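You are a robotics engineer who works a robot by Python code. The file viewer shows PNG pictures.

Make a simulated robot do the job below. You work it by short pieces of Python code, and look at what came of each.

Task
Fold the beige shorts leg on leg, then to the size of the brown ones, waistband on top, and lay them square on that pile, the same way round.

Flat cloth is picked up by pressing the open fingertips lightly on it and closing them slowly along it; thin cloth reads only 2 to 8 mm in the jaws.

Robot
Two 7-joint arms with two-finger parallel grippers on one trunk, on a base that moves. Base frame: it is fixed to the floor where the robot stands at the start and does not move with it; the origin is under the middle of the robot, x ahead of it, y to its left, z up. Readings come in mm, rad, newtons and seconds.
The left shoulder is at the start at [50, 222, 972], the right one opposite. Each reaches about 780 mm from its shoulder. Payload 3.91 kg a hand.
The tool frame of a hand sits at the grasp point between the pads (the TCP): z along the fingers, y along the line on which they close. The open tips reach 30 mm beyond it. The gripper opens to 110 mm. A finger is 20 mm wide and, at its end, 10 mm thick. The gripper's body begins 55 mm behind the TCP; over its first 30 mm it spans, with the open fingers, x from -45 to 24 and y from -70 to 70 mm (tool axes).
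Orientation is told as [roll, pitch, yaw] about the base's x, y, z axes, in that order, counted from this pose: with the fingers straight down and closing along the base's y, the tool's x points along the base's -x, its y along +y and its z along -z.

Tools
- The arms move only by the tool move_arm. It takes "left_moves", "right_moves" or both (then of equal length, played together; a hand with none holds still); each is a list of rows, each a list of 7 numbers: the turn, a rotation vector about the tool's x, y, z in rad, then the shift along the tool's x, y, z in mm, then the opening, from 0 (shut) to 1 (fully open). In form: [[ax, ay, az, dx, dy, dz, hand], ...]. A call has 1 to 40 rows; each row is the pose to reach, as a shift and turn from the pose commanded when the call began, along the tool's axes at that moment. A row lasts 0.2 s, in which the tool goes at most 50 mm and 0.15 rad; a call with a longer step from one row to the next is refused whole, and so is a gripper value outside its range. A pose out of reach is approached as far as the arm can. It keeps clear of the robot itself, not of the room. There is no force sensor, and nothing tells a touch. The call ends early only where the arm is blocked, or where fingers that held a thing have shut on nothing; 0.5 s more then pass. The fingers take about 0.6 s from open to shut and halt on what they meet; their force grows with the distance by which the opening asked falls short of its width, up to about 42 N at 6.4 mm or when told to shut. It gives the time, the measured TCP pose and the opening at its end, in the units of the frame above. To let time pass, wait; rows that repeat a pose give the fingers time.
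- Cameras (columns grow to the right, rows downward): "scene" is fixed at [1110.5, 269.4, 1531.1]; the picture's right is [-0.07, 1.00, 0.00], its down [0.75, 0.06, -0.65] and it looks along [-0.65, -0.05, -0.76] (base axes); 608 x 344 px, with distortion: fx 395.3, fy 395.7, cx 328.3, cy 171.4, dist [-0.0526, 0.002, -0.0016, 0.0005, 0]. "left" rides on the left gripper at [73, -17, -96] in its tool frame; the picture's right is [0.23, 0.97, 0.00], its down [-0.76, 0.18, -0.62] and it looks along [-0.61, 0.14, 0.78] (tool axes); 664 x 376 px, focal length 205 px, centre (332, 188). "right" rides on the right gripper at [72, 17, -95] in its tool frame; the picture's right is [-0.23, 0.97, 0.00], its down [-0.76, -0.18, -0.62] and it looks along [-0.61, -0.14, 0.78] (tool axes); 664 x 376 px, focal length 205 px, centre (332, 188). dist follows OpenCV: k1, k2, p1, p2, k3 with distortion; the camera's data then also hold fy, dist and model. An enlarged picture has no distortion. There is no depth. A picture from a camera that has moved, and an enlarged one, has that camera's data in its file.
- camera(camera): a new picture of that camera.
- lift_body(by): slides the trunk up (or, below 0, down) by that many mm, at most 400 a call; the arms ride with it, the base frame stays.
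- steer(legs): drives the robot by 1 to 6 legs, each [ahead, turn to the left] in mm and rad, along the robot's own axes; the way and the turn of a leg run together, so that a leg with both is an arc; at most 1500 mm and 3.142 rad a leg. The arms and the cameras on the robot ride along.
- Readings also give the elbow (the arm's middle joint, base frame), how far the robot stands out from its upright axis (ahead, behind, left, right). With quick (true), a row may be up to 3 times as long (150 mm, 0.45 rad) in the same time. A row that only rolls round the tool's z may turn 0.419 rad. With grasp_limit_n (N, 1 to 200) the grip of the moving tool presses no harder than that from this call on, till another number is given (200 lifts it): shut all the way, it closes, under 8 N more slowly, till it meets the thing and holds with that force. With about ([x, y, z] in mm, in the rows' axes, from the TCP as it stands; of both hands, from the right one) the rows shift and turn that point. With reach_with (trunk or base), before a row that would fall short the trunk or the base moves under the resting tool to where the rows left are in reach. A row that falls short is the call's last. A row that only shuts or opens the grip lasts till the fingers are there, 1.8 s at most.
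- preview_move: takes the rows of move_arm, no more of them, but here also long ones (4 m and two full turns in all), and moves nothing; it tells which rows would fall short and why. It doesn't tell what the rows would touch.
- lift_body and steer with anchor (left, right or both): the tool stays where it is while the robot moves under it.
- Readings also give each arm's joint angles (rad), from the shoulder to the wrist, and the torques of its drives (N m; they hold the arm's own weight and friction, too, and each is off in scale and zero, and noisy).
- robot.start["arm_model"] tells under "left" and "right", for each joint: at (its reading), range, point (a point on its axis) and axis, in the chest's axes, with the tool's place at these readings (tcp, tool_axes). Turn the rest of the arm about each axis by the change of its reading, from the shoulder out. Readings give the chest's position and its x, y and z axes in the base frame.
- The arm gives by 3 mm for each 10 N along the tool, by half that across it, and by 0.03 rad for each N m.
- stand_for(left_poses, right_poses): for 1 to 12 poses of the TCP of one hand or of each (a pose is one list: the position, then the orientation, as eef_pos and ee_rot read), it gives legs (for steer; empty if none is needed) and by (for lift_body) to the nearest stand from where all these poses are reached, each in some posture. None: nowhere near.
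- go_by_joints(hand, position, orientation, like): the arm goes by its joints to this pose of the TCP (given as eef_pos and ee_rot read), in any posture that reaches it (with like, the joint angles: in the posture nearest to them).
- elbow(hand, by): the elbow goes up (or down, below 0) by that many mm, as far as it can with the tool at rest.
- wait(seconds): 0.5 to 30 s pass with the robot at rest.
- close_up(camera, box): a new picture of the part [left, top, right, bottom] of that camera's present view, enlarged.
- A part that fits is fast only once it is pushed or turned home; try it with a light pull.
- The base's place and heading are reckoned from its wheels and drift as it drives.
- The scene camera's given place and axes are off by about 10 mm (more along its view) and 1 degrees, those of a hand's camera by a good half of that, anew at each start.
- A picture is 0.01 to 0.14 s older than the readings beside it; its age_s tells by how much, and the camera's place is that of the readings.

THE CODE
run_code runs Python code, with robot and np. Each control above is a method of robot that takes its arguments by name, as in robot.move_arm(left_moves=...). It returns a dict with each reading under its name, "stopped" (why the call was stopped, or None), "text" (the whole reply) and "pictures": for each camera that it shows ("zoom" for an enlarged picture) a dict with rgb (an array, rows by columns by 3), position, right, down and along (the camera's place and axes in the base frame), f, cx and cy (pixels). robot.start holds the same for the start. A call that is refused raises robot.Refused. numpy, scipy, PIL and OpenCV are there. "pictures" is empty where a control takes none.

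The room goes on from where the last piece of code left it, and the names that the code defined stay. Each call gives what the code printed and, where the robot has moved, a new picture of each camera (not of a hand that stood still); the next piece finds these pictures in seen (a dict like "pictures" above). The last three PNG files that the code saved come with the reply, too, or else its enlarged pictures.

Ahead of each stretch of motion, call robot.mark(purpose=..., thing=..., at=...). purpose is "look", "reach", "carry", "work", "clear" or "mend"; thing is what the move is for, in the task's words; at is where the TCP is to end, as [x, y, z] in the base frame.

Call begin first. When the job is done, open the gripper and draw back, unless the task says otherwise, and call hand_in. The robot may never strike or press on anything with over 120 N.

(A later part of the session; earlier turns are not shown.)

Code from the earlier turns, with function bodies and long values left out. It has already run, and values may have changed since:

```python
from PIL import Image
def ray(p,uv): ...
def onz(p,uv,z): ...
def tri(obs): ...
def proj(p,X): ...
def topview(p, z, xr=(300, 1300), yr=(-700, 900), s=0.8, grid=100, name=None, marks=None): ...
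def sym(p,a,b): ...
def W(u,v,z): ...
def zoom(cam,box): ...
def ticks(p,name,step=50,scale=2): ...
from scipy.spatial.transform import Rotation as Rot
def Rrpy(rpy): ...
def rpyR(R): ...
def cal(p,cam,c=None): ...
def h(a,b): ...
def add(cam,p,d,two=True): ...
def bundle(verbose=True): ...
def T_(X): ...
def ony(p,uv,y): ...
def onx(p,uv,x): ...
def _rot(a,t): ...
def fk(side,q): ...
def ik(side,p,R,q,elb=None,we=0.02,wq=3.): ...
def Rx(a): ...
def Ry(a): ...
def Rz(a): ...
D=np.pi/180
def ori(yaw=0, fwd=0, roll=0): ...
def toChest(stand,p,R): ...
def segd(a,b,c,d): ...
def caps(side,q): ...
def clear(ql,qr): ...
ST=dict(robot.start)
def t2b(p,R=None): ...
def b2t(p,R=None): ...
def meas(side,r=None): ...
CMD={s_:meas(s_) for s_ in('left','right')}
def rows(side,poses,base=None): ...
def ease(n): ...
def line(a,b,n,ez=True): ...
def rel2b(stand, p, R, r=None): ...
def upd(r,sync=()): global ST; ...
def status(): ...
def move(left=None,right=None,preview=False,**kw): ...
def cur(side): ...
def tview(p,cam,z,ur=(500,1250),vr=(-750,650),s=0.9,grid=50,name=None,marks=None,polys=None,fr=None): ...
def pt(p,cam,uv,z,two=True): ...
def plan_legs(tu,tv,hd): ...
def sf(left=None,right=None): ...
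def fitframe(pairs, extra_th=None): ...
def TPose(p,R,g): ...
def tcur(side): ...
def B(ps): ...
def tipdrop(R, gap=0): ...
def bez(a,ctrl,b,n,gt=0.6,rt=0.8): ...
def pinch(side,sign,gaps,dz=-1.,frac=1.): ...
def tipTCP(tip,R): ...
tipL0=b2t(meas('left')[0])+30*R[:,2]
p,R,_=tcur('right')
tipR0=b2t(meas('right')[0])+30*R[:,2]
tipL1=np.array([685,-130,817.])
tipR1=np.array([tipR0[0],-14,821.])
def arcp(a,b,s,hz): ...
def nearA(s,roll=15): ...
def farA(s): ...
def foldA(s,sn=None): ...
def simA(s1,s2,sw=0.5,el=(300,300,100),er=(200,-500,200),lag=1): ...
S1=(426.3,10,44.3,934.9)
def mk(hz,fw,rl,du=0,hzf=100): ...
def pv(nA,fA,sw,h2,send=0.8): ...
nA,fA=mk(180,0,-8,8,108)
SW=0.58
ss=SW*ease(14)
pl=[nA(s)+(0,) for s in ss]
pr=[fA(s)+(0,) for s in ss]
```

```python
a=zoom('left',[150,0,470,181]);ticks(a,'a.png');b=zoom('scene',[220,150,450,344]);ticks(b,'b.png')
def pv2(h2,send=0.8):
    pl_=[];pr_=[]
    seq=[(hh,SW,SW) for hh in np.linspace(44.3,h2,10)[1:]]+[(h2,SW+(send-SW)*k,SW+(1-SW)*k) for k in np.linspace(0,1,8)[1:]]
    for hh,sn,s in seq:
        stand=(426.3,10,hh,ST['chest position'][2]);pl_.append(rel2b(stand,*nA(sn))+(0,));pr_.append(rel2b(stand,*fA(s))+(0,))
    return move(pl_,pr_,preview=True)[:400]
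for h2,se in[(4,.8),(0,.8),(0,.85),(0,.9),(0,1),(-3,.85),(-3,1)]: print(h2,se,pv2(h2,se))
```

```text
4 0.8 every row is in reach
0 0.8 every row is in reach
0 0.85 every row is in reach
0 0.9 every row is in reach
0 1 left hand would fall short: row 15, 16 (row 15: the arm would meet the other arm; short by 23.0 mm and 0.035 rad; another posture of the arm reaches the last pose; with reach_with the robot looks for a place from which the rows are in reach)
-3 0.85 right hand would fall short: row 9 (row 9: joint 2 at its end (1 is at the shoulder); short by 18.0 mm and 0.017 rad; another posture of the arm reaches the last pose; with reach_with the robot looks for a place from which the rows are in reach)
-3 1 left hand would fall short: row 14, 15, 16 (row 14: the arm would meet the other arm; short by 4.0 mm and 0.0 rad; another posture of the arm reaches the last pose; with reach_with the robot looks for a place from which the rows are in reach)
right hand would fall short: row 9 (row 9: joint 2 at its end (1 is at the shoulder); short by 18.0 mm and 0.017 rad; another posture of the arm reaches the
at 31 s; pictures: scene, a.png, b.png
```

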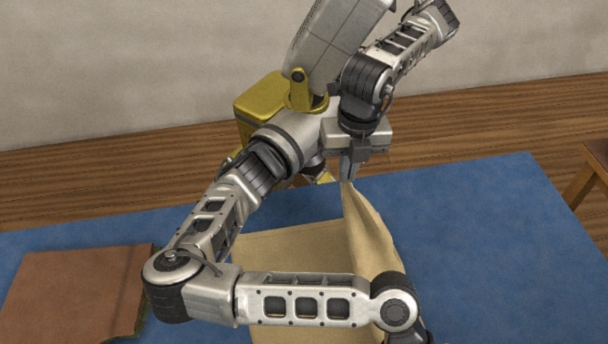

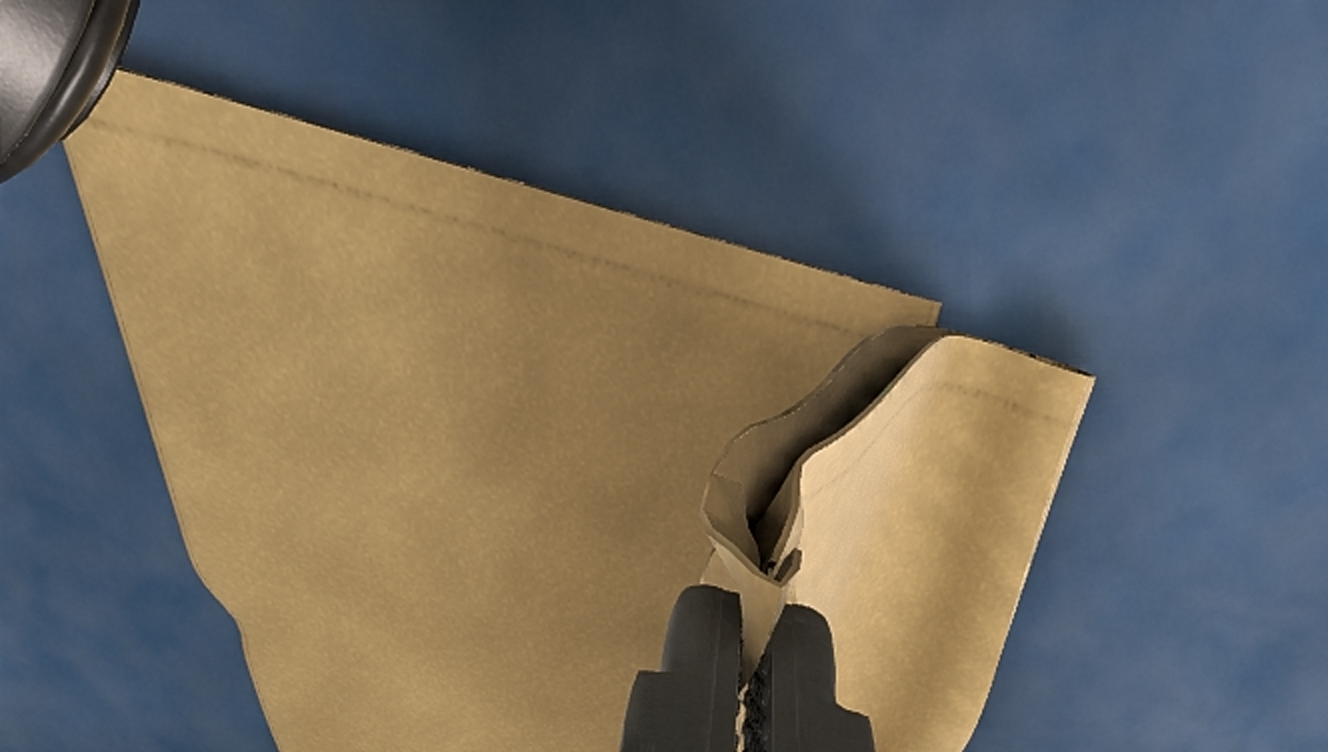

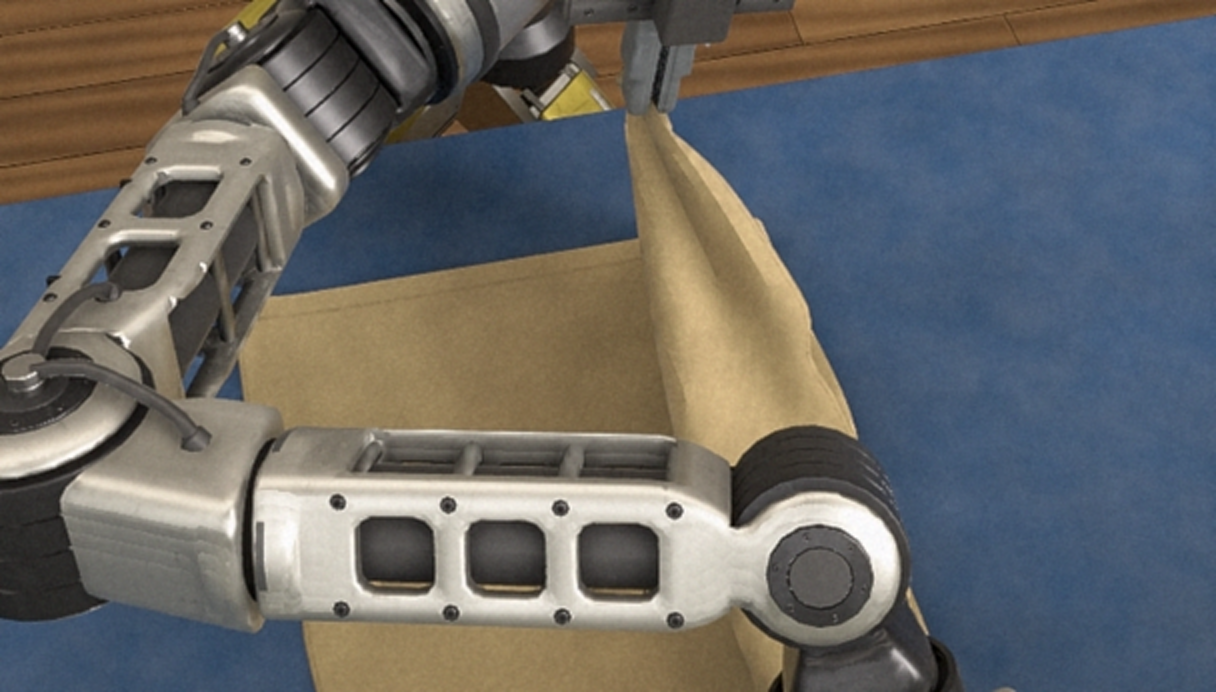

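```python
robot.mark(purpose='work',thing='beige shorts',at=[float(a) for a in CMD['left'][0]])
before={s_:CMD[s_] for s_ in CMD}
r=upd(robot.steer(legs=[[0.,float(-42.3*D)]],anchor='both'),('left','right'));status()
for s_ in CMD: print(CMD[s_][0]-before[s_][0])
```

```text
left tab [ 693.8   77.3 1015.4] err [0. 0. 0.] rot 0.0 grip 3.2 q [ 2.58  0.52 -1.72  1.88  2.54 -1.57  1.3 ] elb [ 608.  368. 1160.]
right tab [1103.4   99.1  942. ] err [0. 0. 0.] rot 0.0 grip 3.2 q [ 1.9  -0.23 -1.79  0.5  -1.61  1.02 -2.23] elb [ 749. -114. 1022.]
base [423.6  10.7   0. ] 2.2 chest z 933.8 t 38.3
[ 0.614 -0.188 -0.495]
[ 0.301 -0.59   0.352]
at 38 s; pictures: scene
```

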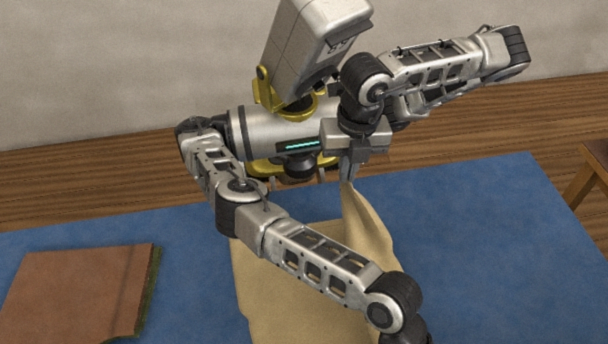

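```python
lE=zoom('left',[150,0,470,181]);ticks(lE,'a.png');rF=zoom('right',[0,0,380,215]);ticks(rF,'b.png')
sD=zoom('scene',[220,150,450,344]);ticks(sD,'c.png')
```

```text
at 39 s; pictures: a.png, b.png, c.png
```

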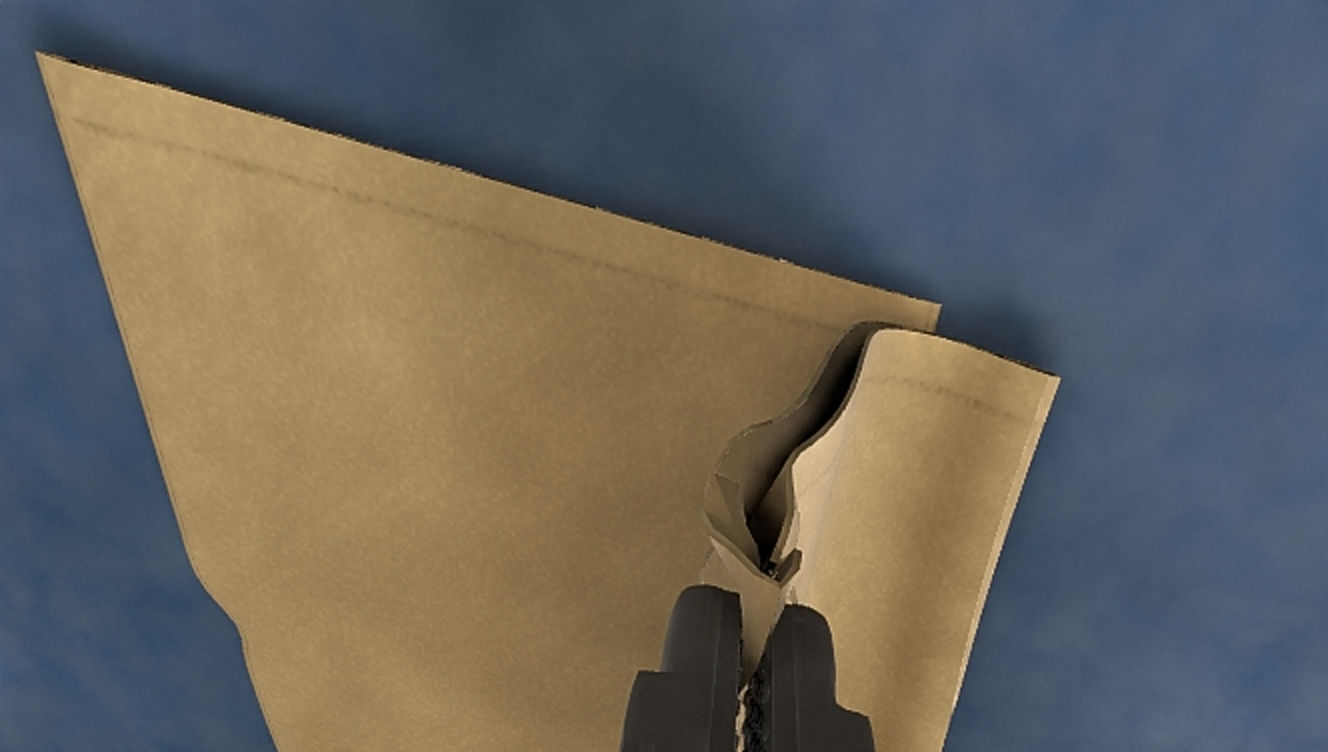

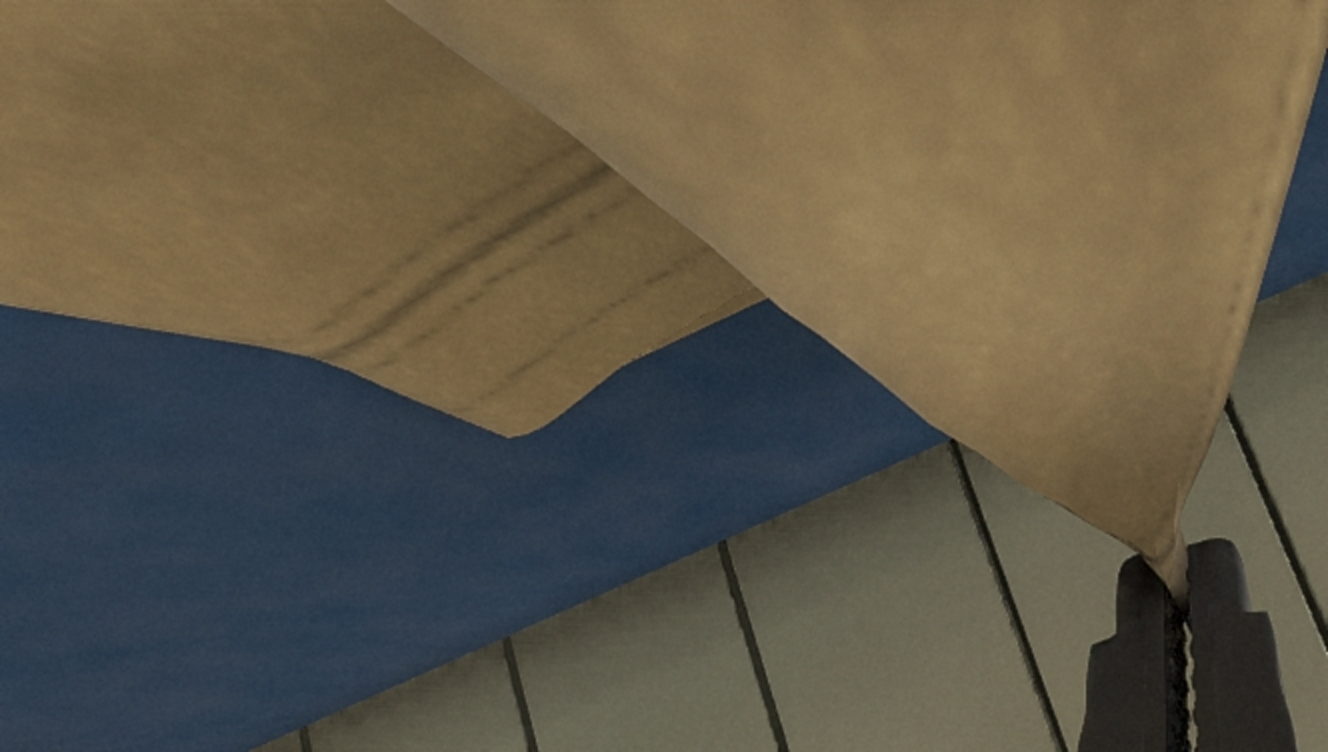

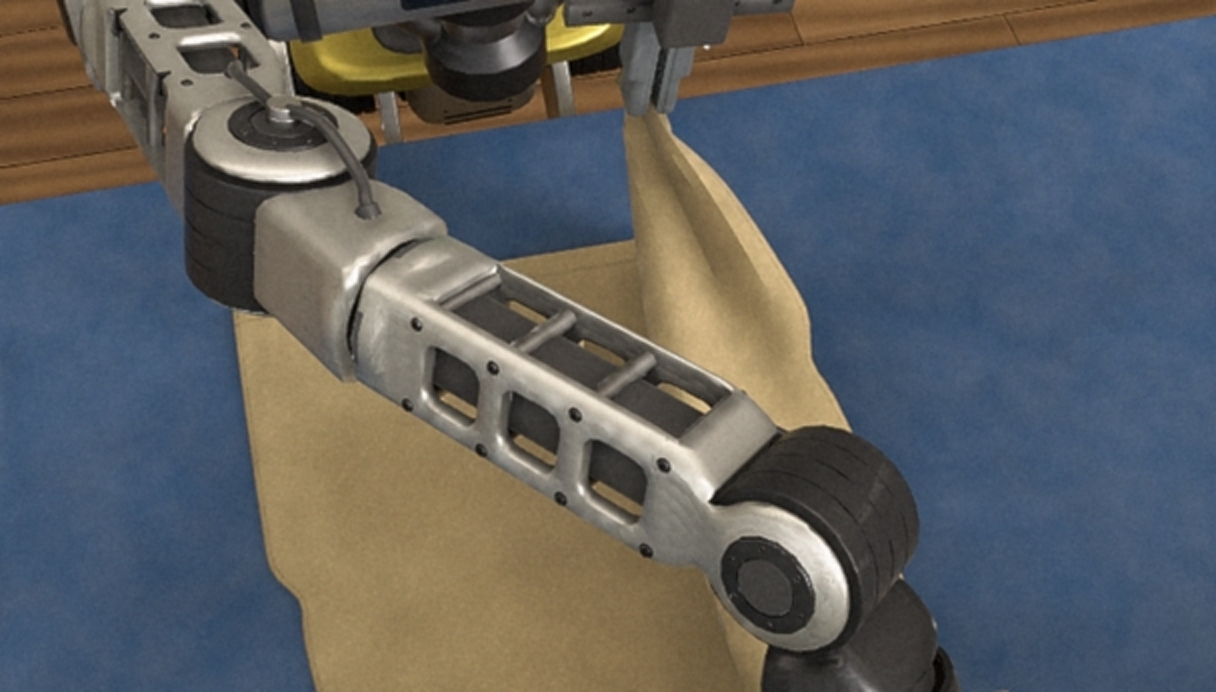

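```python
print('hemRO',pt(lE,'left',(36,51),805),'hemRI',pt(lE,'left',(941,305),803),'notch',pt(lE,'left',(241,630),806))
print('wR low',pt(rF,'right',(322,360),805.5),'top',pt(rF,'right',(508,437),807.5),'edge',pt(rF,'right',(700,330),802))
def lay(endroll,send,n=10):
    nA2=lambda s:(lambda R:(tipTCP(arcp(tipL0,tipL1,s,180)+[8*np.sin(np.pi*s),0,0],R),R))(ori(0,0,-8*np.sin(np.pi*s)+(endroll*(s-SW)/(1-SW))+10*SW**3*(1-s)/(1-SW)))
    e=ease(n)
    return [nA2(SW+(send-SW)*k)+(0,) for k in e],[fA(SW+(1-SW)*k)+(0,) for k in e],nA2
for er_,se in[(0,1),(-10,1),(0,.9),(10,.9),(10,.85)]:
    pl,pr,_=lay(er_,se);print(er_,se,pl[-1][0].round(),move(B(pl),B(pr),preview=True)[:200])
```

```text
hemRO [ 659.219 -175.801  805.   ] hemRI [659.81  107.671 803.   ] notch [ 849.747 -142.824  806.   ]
wR low [1098.13   -55.523  805.5  ] top [1137.754  -54.995  807.5  ] edge [1138.812    7.194  802.   ]
0 1 [ 685. -130.  847.] every row is in reach
-10 1 [ 685. -125.  847.] every row is in reach
0 0.9 [ 688. -116.  902.] every row is in reach
10 0.9 [ 688. -120.  902.] every row is in reach
10 0.85 [ 689. -102.  928.] every row is in reach
at 39 s; pictures: scene
```

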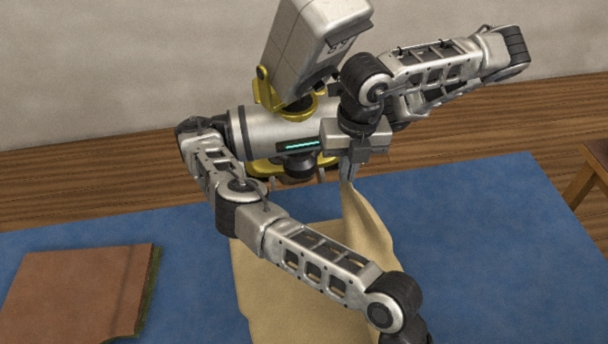

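```python
tipL1=np.array([687,-128,818.]);tipR1=np.array([tipR0[0],-12,822.])
pl,pr,nA2=lay(0,1,12)
print(move(B(pl),B(pr),preview=True))
robot.mark(purpose='work',thing='beige shorts',at=[float(a) for a in t2b(pl[-1][0])])
r=move(B(pl),B(pr));status()
a=zoom('left',[150,0,510,204]);ticks(a,'a.png');b=zoom('right',[150,30,510,234]);ticks(b,'b.png');c=zoom('scene',[190,190,440,344]);ticks(c,'c.png')
```

```text
every row is in reach
left tab [ 687.  -128.1  848.1] err [ 0.1 -0.1  0.1] rot 0.004 grip 3.2 q [ 2.35 -0.26 -1.8   1.6   2.36 -1.21  1.58] elb [ 675.  145. 1128.]
right tab [1107.4  -18.8  845.4] err [0.2 0.4 0.2] rot 0.002 grip 3.2 q [ 1.79  0.22 -1.79  0.96 -1.59  0.92 -2.11] elb [ 772. -246.  992.]
base [423.6  10.7   0. ] 2.2 chest z 933.5 t 42.4
at 43 s; pictures: scene, right, left, a.png, b.png, c.png
```

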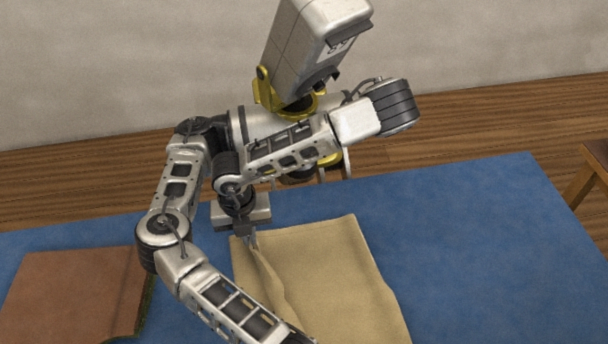

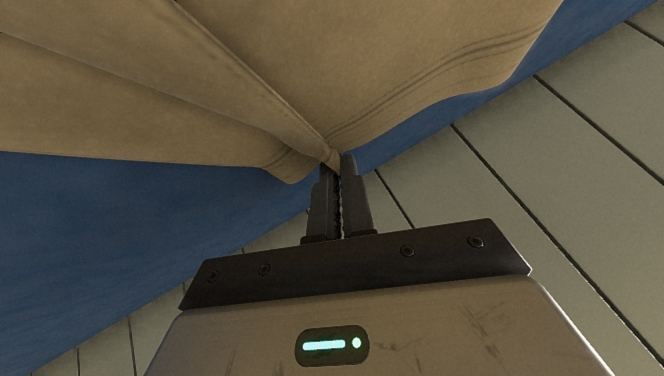

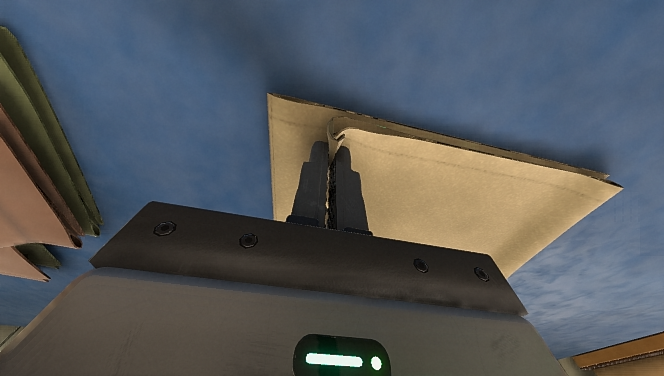

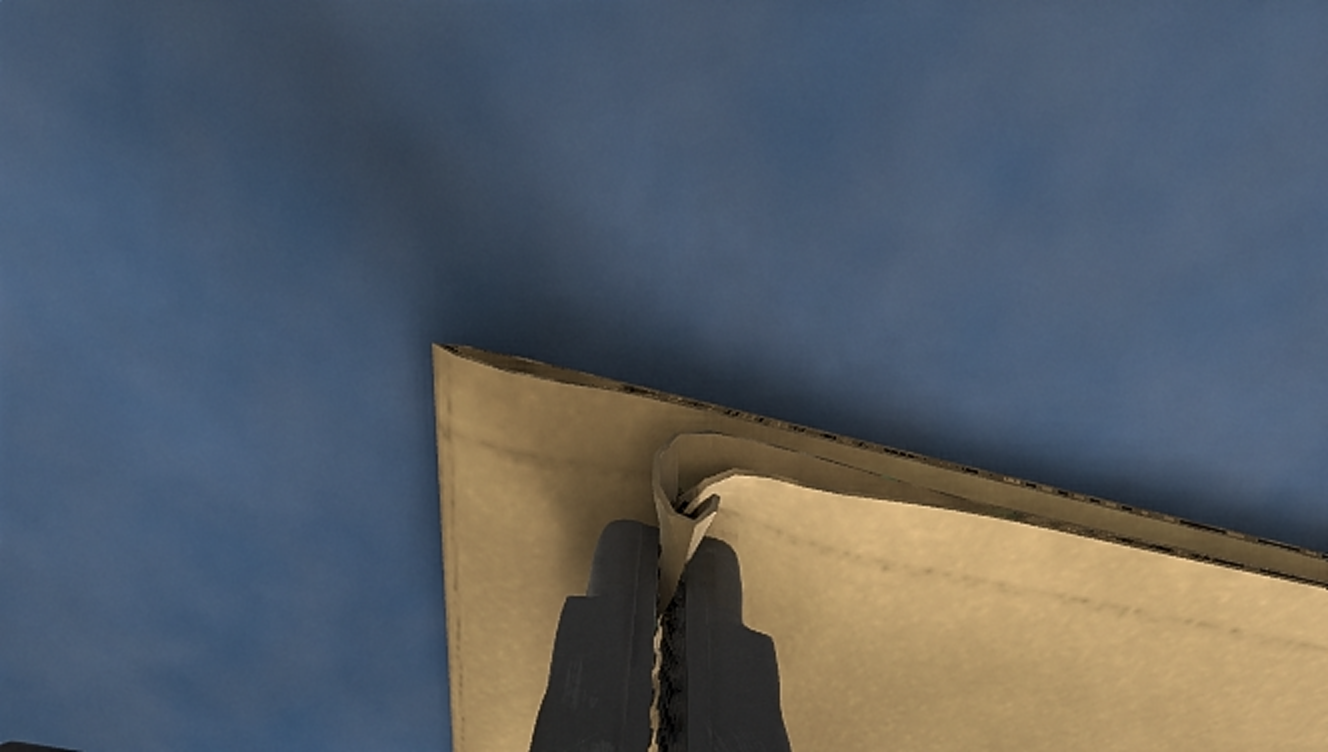

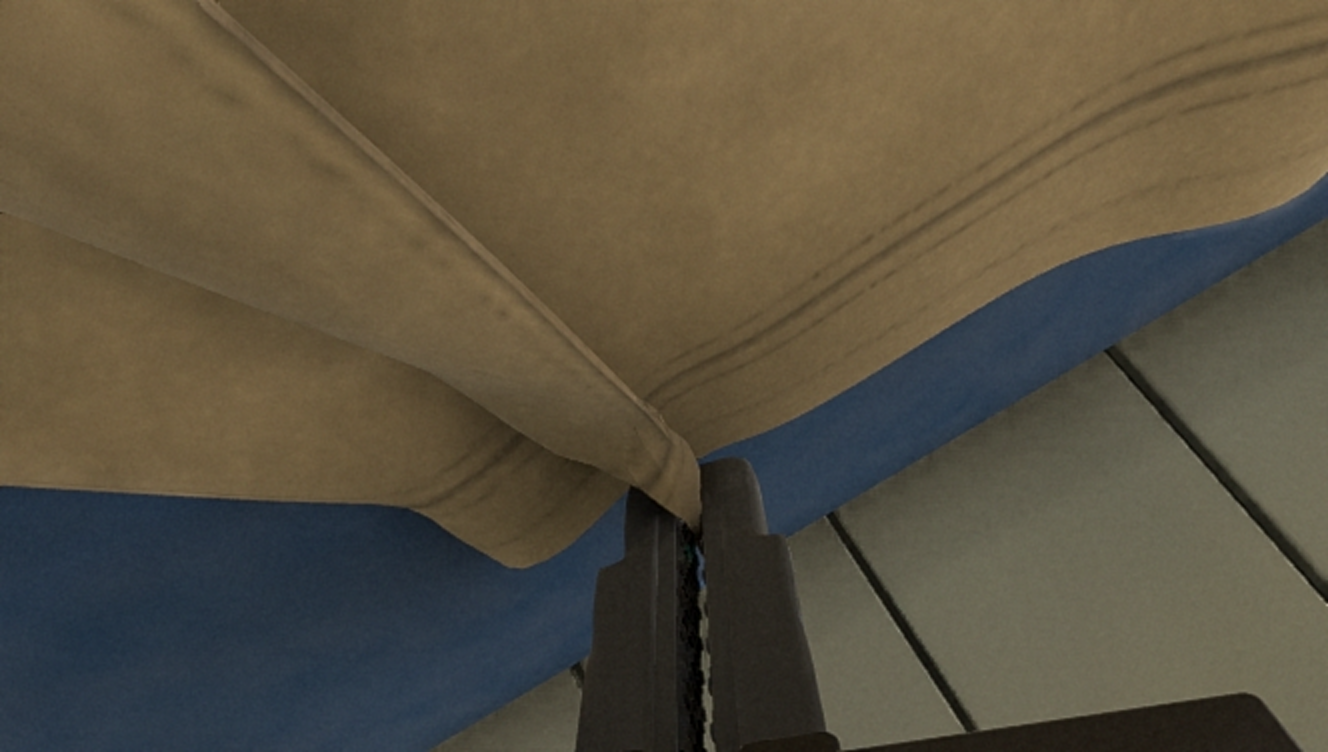

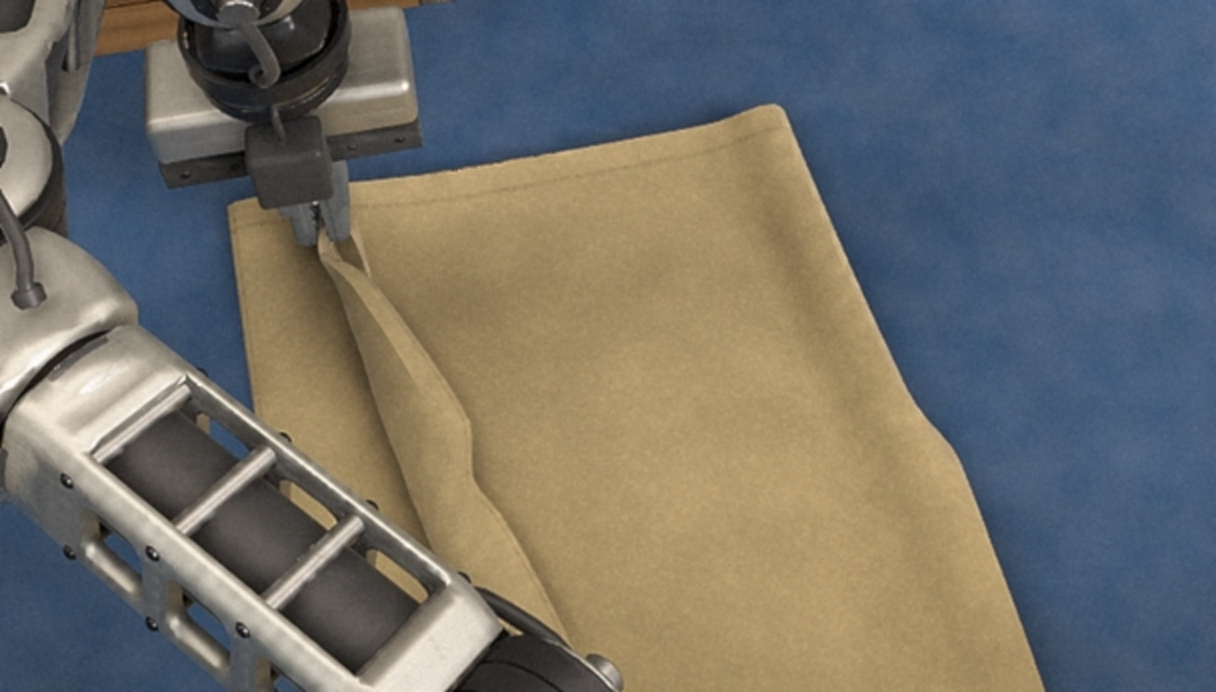

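```python
L5=seen['left'];R5=seen['right'];S5=seen['scene']
a=tview(L5,'left',805,(600,900),(-220,200),2.4);b=tview(c,'scene',807,(600,930),(-220,200),2.4)
Image.fromarray(a).save('a.png');Image.fromarray(b).save('b.png')
d=zoom('left',[480,120,664,224]);ticks(d,'c.png')
```

```text
at 43 s; pictures: a.png, b.png, c.png
```

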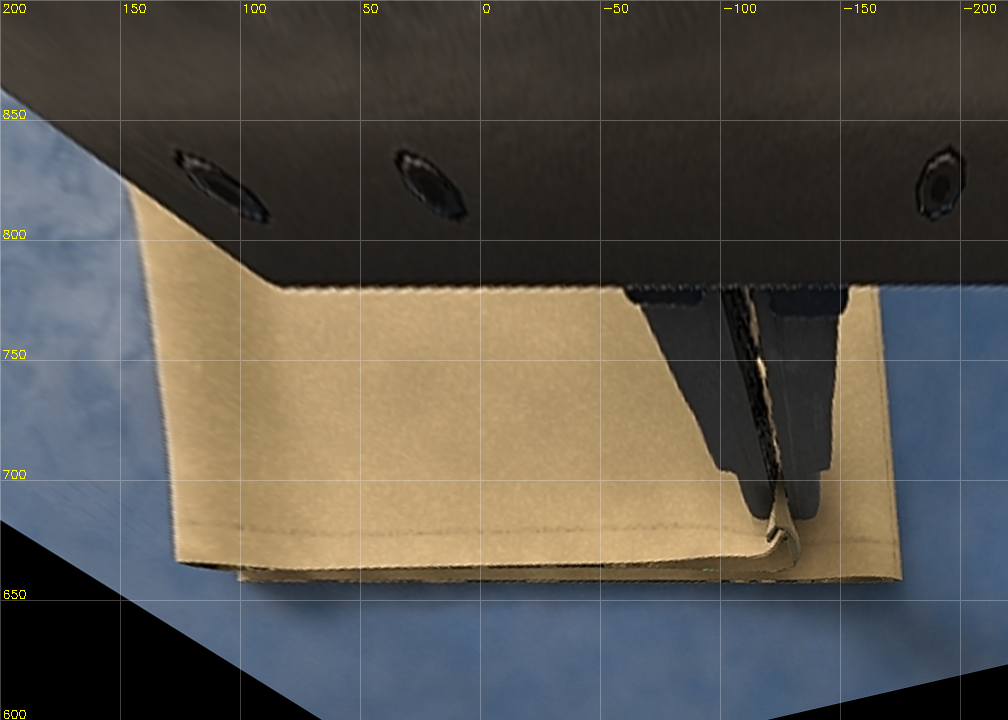

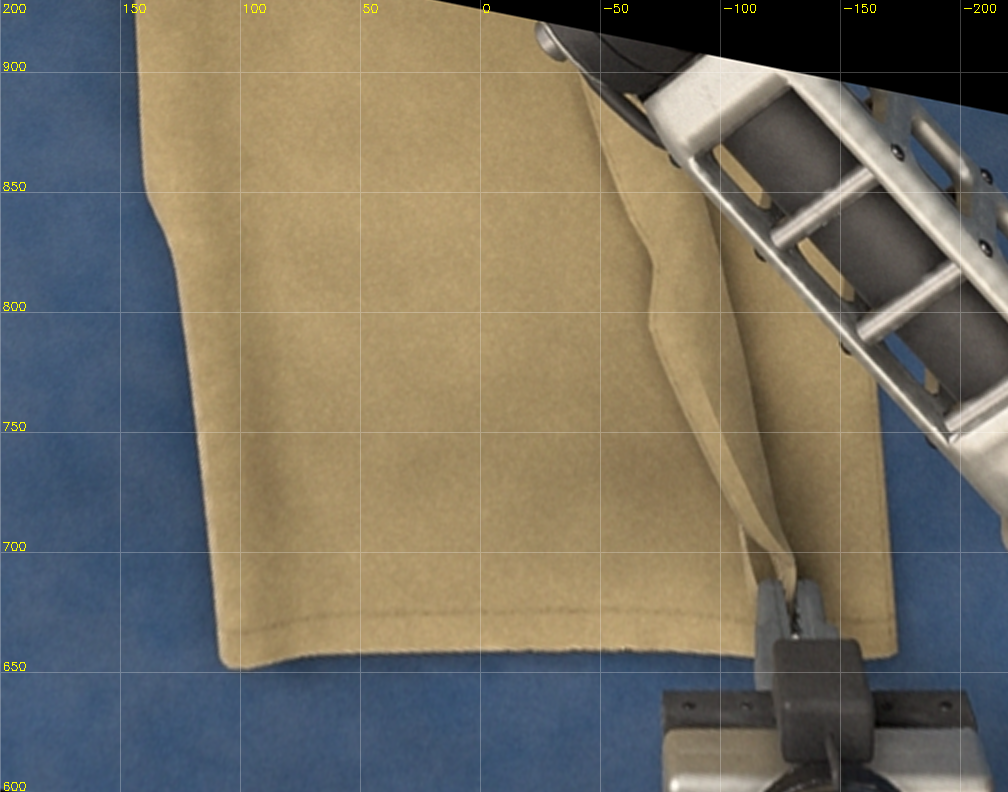

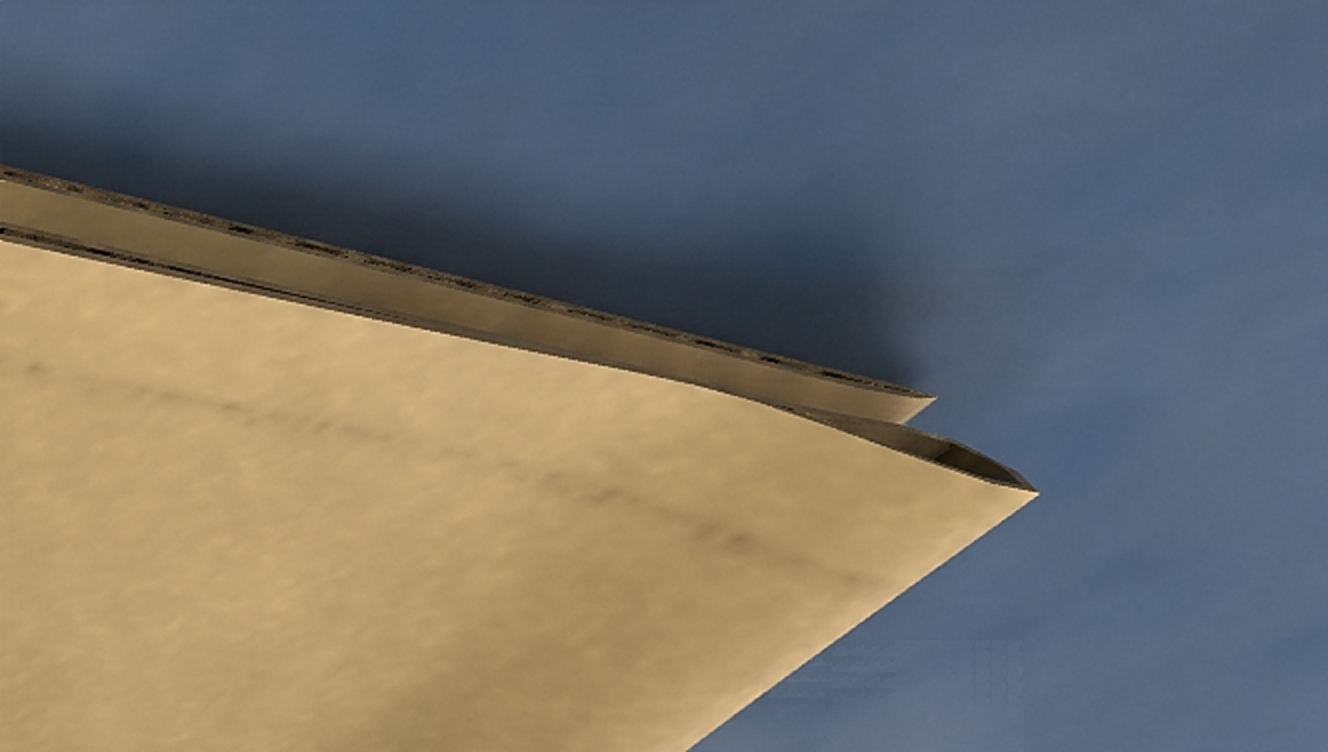

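```python
def tp(tip,R,w): return (tipTCP(tip,R),R,w/110)
def RRr(roll,az=-4,b=36): return Rx(roll*D)@Rz(az*D)@ori(0,b)
uL=685;uR=tipR0[0]
pl=[tp([uL,-130,813],ori(),0),tp([uL,-134,812],ori(0,0,-1),15),tp([uL,-139,812],ori(0,0,-2),15),tp([uL,-147,812.5],ori(0,0,-4),15),tp([uL,-156,814],ori(0,0,-6),15),tp([uL,-166,816],ori(0,0,-9),15),tp([uL,-176,818],ori(0,0,-11),15),
    tp([uL,-186,821],ori(0,0,-14),15),tp([uL,-194,830],ori(0,0,-16),18),tp([uL+3,-196,848],ori(0,0,-16),30),tp([uL+8,-188,872],ori(0,0,-14),45),tp([uL+14,-172,892],ori(0,0,-12),55)]
pr=[tp([uR,-14,819],RRr(20),0),tp([uR,-18,819],RRr(17),15),tp([uR,-23,819],RRr(14),15),tp([uR,-31,819],RRr(11),15),tp([uR,-40,821],RRr(8),15),tp([uR,-50,823],RRr(5),15),tp([uR,-61,825],RRr(3),15),
    tp([uR,-73,828],RRr(1),15),tp([uR-2,-86,837],RRr(0),18),tp([uR-10,-100,855],RRr(0),30),tp([uR-25,-115,880],RRr(0,b=33),45),tp([uR-45,-128,900],RRr(0,b=29),55)]
print(move(B(pl),B(pr),preview=True))
print([round(p[0][2]-tipdrop(p[1],p[2]*110),1) for p in pl]);print([round(p[0][2]-tipdrop(p[1],p[2]*110),1) for p in pr])
```

```text
left hand would fall short: row 5, 6, 7, 8, 9, 10 (row 5: the arm would meet the other arm; short by 9.0 mm and 0.035 rad; the last pose is in reach with the trunk moved by -50.0 mm; with reach_with the robot looks for a place from which the rows are in reach)
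[np.float64(813.0), np.float64(811.7), np.float64(811.5), np.float64(811.4), np.float64(812.4), np.float64(813.6), np.float64(815.0), np.float64(817.3), np.float64(825.3), np.float64(841.7), np.float64(864.6), np.float64(884.6)]
[np.float64(811.3), np.float64(809.4), np.float64(810.0), np.float64(810.7), np.float64(813.5), np.float64(816.2), np.float64(818.7), np.float64(822.2), np.float64(831.5), np.float64(849.5), np.float64(874.9), np.float64(895.4)]
at 43 s; pictures: scene
```

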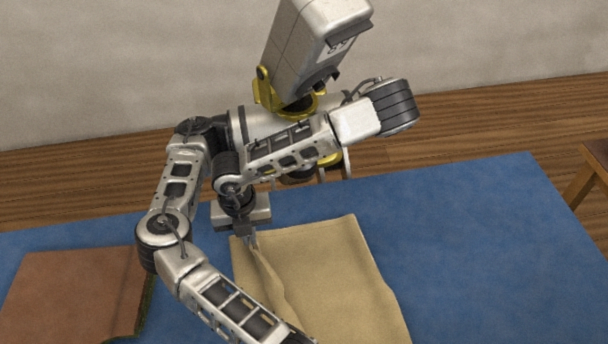

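```python
def stroke(kl,rr,bb):
    vl=[-130,-134,-139,-147,-156,-166,-176,-185,-191,-190,-180,-160];zl=[813,812,812,813,815,817,819,823,832,850,874,895];w=[0,15,15,15,15,15,15,15,18,30,45,55]
    ul=[uL]*9+[uL+3,uL+8,uL+14]
    pl=[tp([u,v,z],ori(0,0,max(-30,min(0,(v+130)*kl))),ww) for u,v,z,ww in zip(ul,vl,zl,w)]
    vr=[-14,-18,-23,-31,-40,-50,-61,-73,-87,-104,-122,-138];zr=[819,820,820,821,822,824,827,831,840,858,882,902];ur=[uR]*8+[uR-2,uR-10,uR-25,uR-45]
    pr=[tp([u,v,z],RRr(20+(rr-20)*min(1,i/6),b=36+(bb-36)*min(1,i/4)),ww) for i,(u,v,z,ww) in enumerate(zip(ur,vr,zr,w))]
    return pl,pr
for prm in[(.3,18,36),(.4,18,36),(.3,15,40),(.45,12,38),(.5,20,38)]:
    pl,pr=stroke(*prm);print(prm,move(B(pl),B(pr),preview=True)[:150])
```

```text
(0.3, 18, 36) every row is in reach
(0.4, 18, 36) every row is in reach
(0.3, 15, 40) every row is in reach
(0.45, 12, 38) every row is in reach
(0.5, 20, 38) every row is in reach
at 43 s; pictures: scene
```

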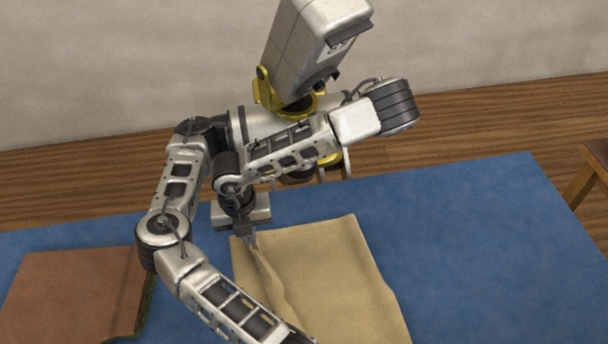

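```python
pl,pr=stroke(.33,15,38);print(move(B(pl),B(pr),preview=True)[:150])
robot.mark(purpose='clear',thing='beige shorts',at=[float(a) for a in t2b(pl[-1][0])])
r=move(B(pl),B(pr));status()
c=zoom('scene',[190,190,440,344]);ticks(c,'c.png')
```

```text
every row is in reach
left tab [ 698.5 -154.9  925. ] err [-0.5 -0.2  0.4] rot 0.001 grip 54.8 q [ 2.36 -0.19 -1.67  1.48  2.39 -1.26  1.53] elb [ 674.  164. 1138.]
right tab [1061.5 -142.2  925.4] err [0.1 0.7 0.2] rot 0.005 grip 54.8 q [ 1.99  0.6  -1.79  1.34 -1.59  1.07 -2.15] elb [ 723. -355. 1035.]
base [423.6  10.8   0. ] 2.2 chest z 934.1 t 45.6
at 46 s; pictures: scene, right, left, c.png
```

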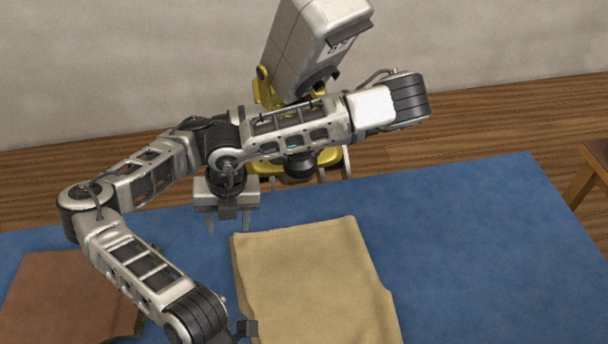

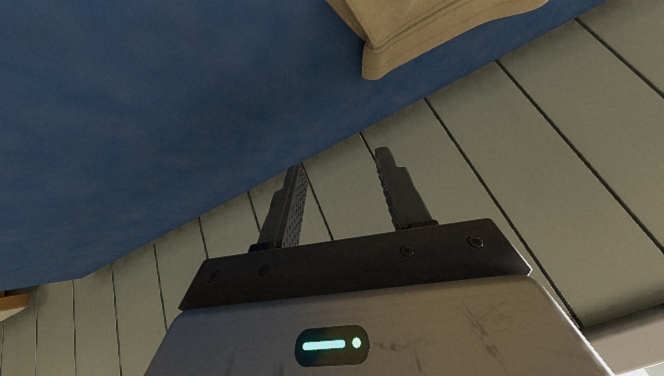

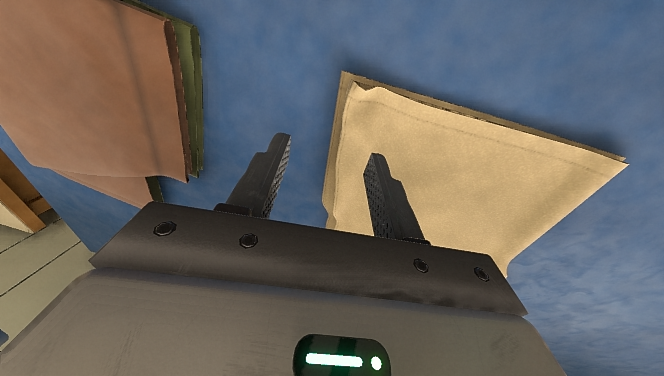

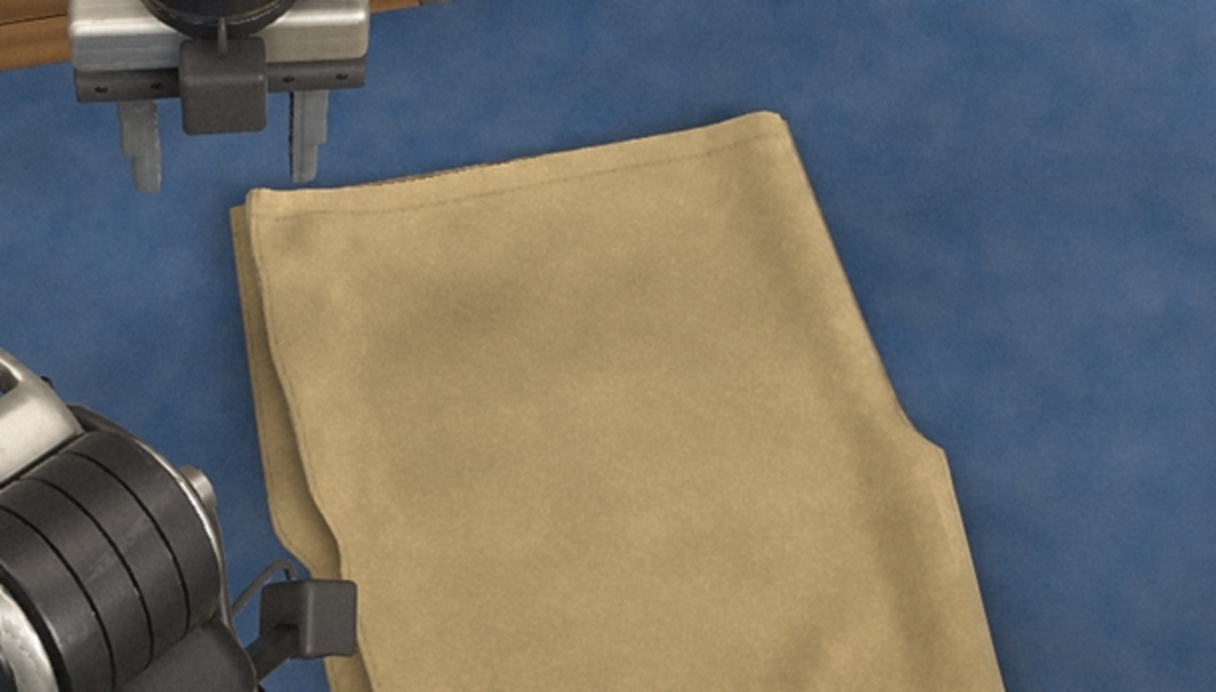

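```python
sE=c
lF=zoom('left',[290,50,650,290]);ticks(lF,'a.png');rG=zoom('right',[300,0,580,130]);ticks(rG,'b.png')
a=tview(sE,'scene',808,(620,950),(-220,200),2.);b=tview(rG,'right',810,(1000,1200),(-220,200),2.)
Image.fromarray(np.vstack([b,a])).save('c.png')
```

```text
at 46 s; pictures: a.png, b.png, c.png
```

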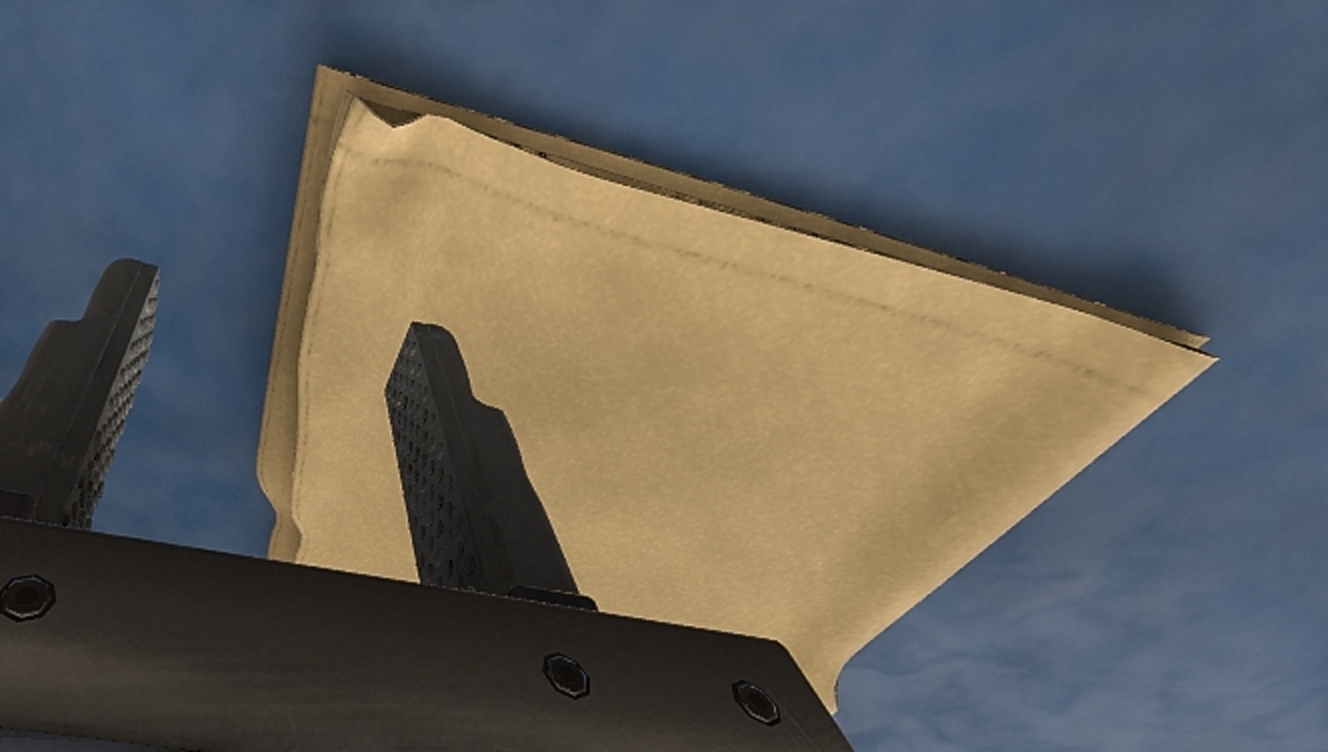

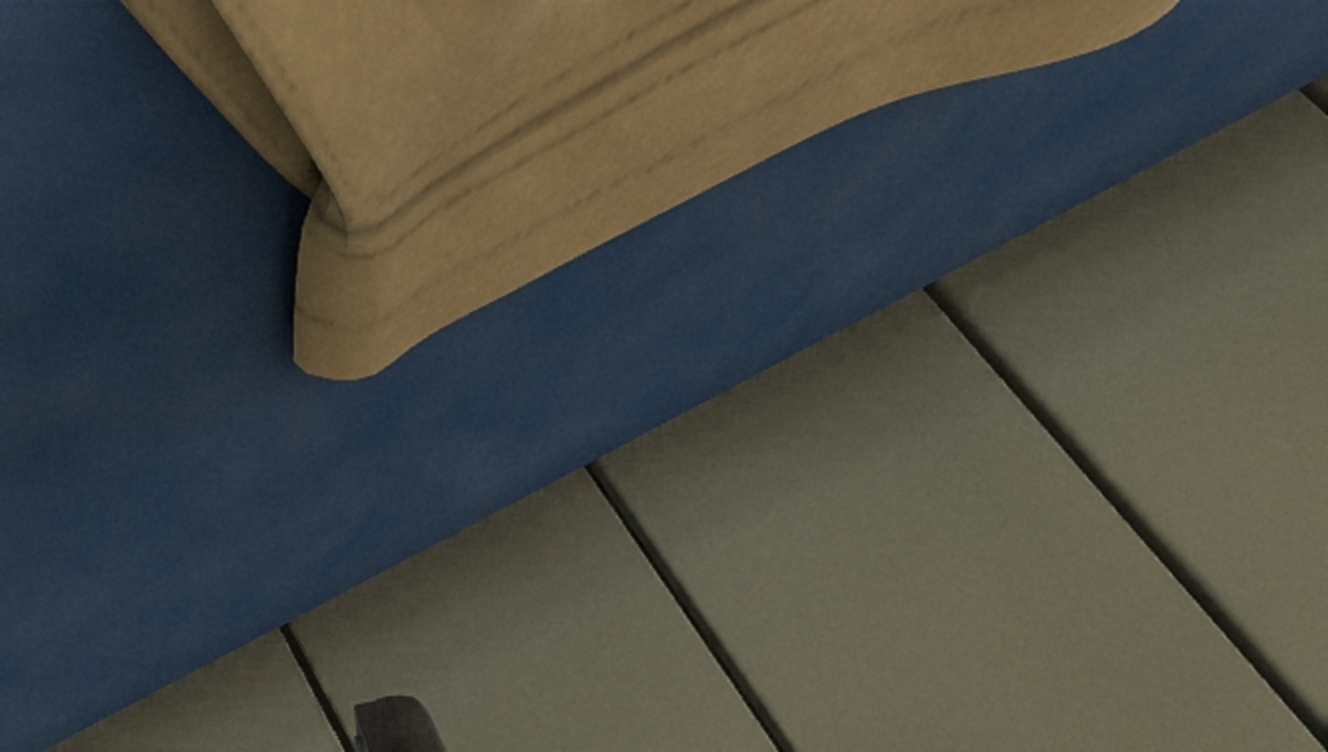

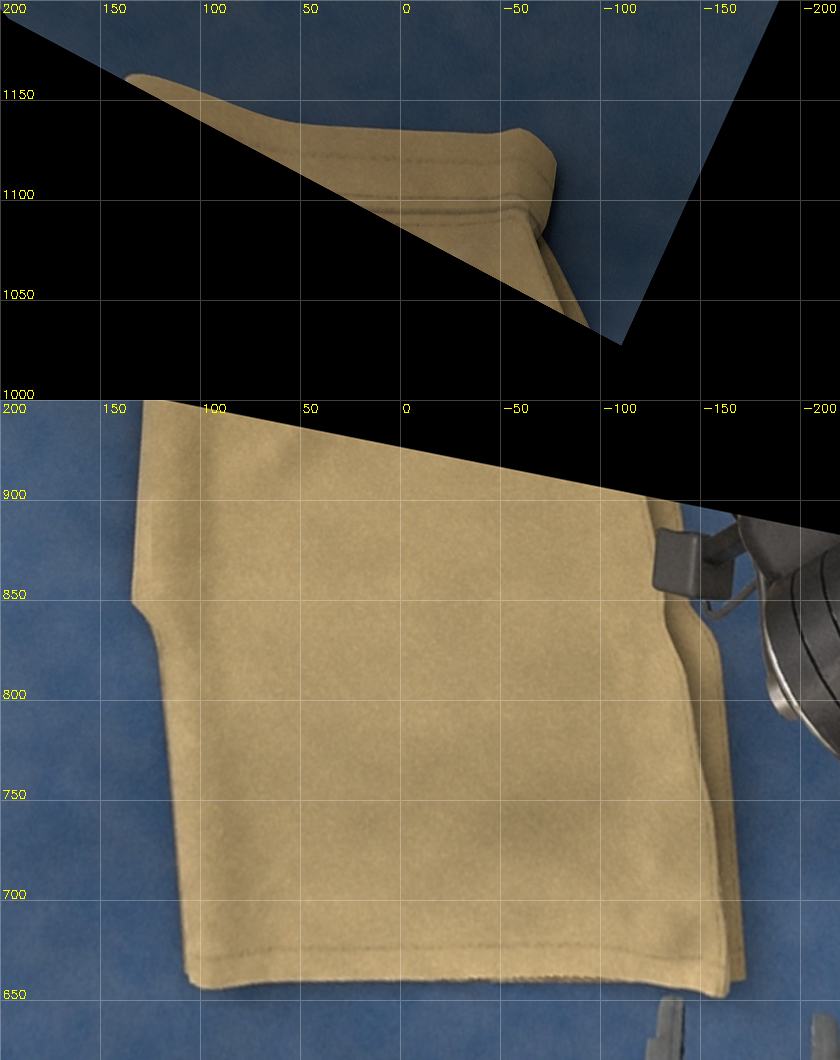

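```python
UF=857;vLp=99;vRp=-108;gB=72/110
RB=ori(-90)
gl=(np.array([UF,vLp,802.5+30]),RB,gB);gr=(np.array([UF,vRp,802.5+30]),RB,gB)
def steps(side,ps):
    a=[tcur(side)]+ps
    return round(max(np.linalg.norm(a[i+1][0]-a[i][0]) for i in range(len(ps))),1),round(max(np.linalg.norm(Rot.from_matrix(a[i][1].T@a[i+1][1]).as_rotvec()) for i in range(len(ps))),3)
n=20
plB=bez(tcur('left'),[[790,20,960],gl[0]+[0,0,110],gl[0]+[0,0,45]],gl,n,rt=0.85);prB=bez(tcur('right'),[[990,-170,950],gr[0]+[0,-15,110],gr[0]+[0,0,45]],gr,n,rt=0.85)
print(steps('left',plB),steps('right',prB));print(move(B(plB),B(prB),preview=True))
# held frame: c = midpoint of the two fingertips, psi = turn from the grasp, tilt = lean of the fingers toward the waist side
SP=vLp-vRp
def held(c,psi,tilt,sp=None):
    sp=SP if sp is None else sp
    M=Rz(psi*D);R=M@Ry(-tilt*D)@RB
    return [(tipTCP(np.array(c,float)+M@[0,sg*sp/2,0],R),R,0) for sg in(1,-1)]
def pvseq(seq):
    pl_=[rel2b(stand,*held(*a)[0][:2])+(0,) for stand,a in seq];pr_=[rel2b(stand,*held(*a)[1][:2])+(0,) for stand,a in seq]
    return move(pl_,pr_,preview=True)
vm=(vLp+vRp)/2;Sn=(423.6,10.8,2.2,934)
for uu,tl in[(880,35),(900,45),(920,50),(900,55)]:
    seq=[(Sn,([UF,vm,900],0,0)),(Sn,([UF,vm,803],0,0))]+[(Sn,([UF+(uu-UF)*k*k,vm,803+295*k],0,tl*k)) for k in(.25,.5,.75,1)]
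    print(uu,tl,pvseq(seq)[:260])
```

```text
(np.float64(30.0), np.float64(0.116)) (np.float64(19.7), np.float64(0.113))
every row is in reach
880 35 every row is in reach
900 45 every row is in reach
920 50 every row is in reach
900 55 every row is in reach
at 46 s; pictures: scene
```

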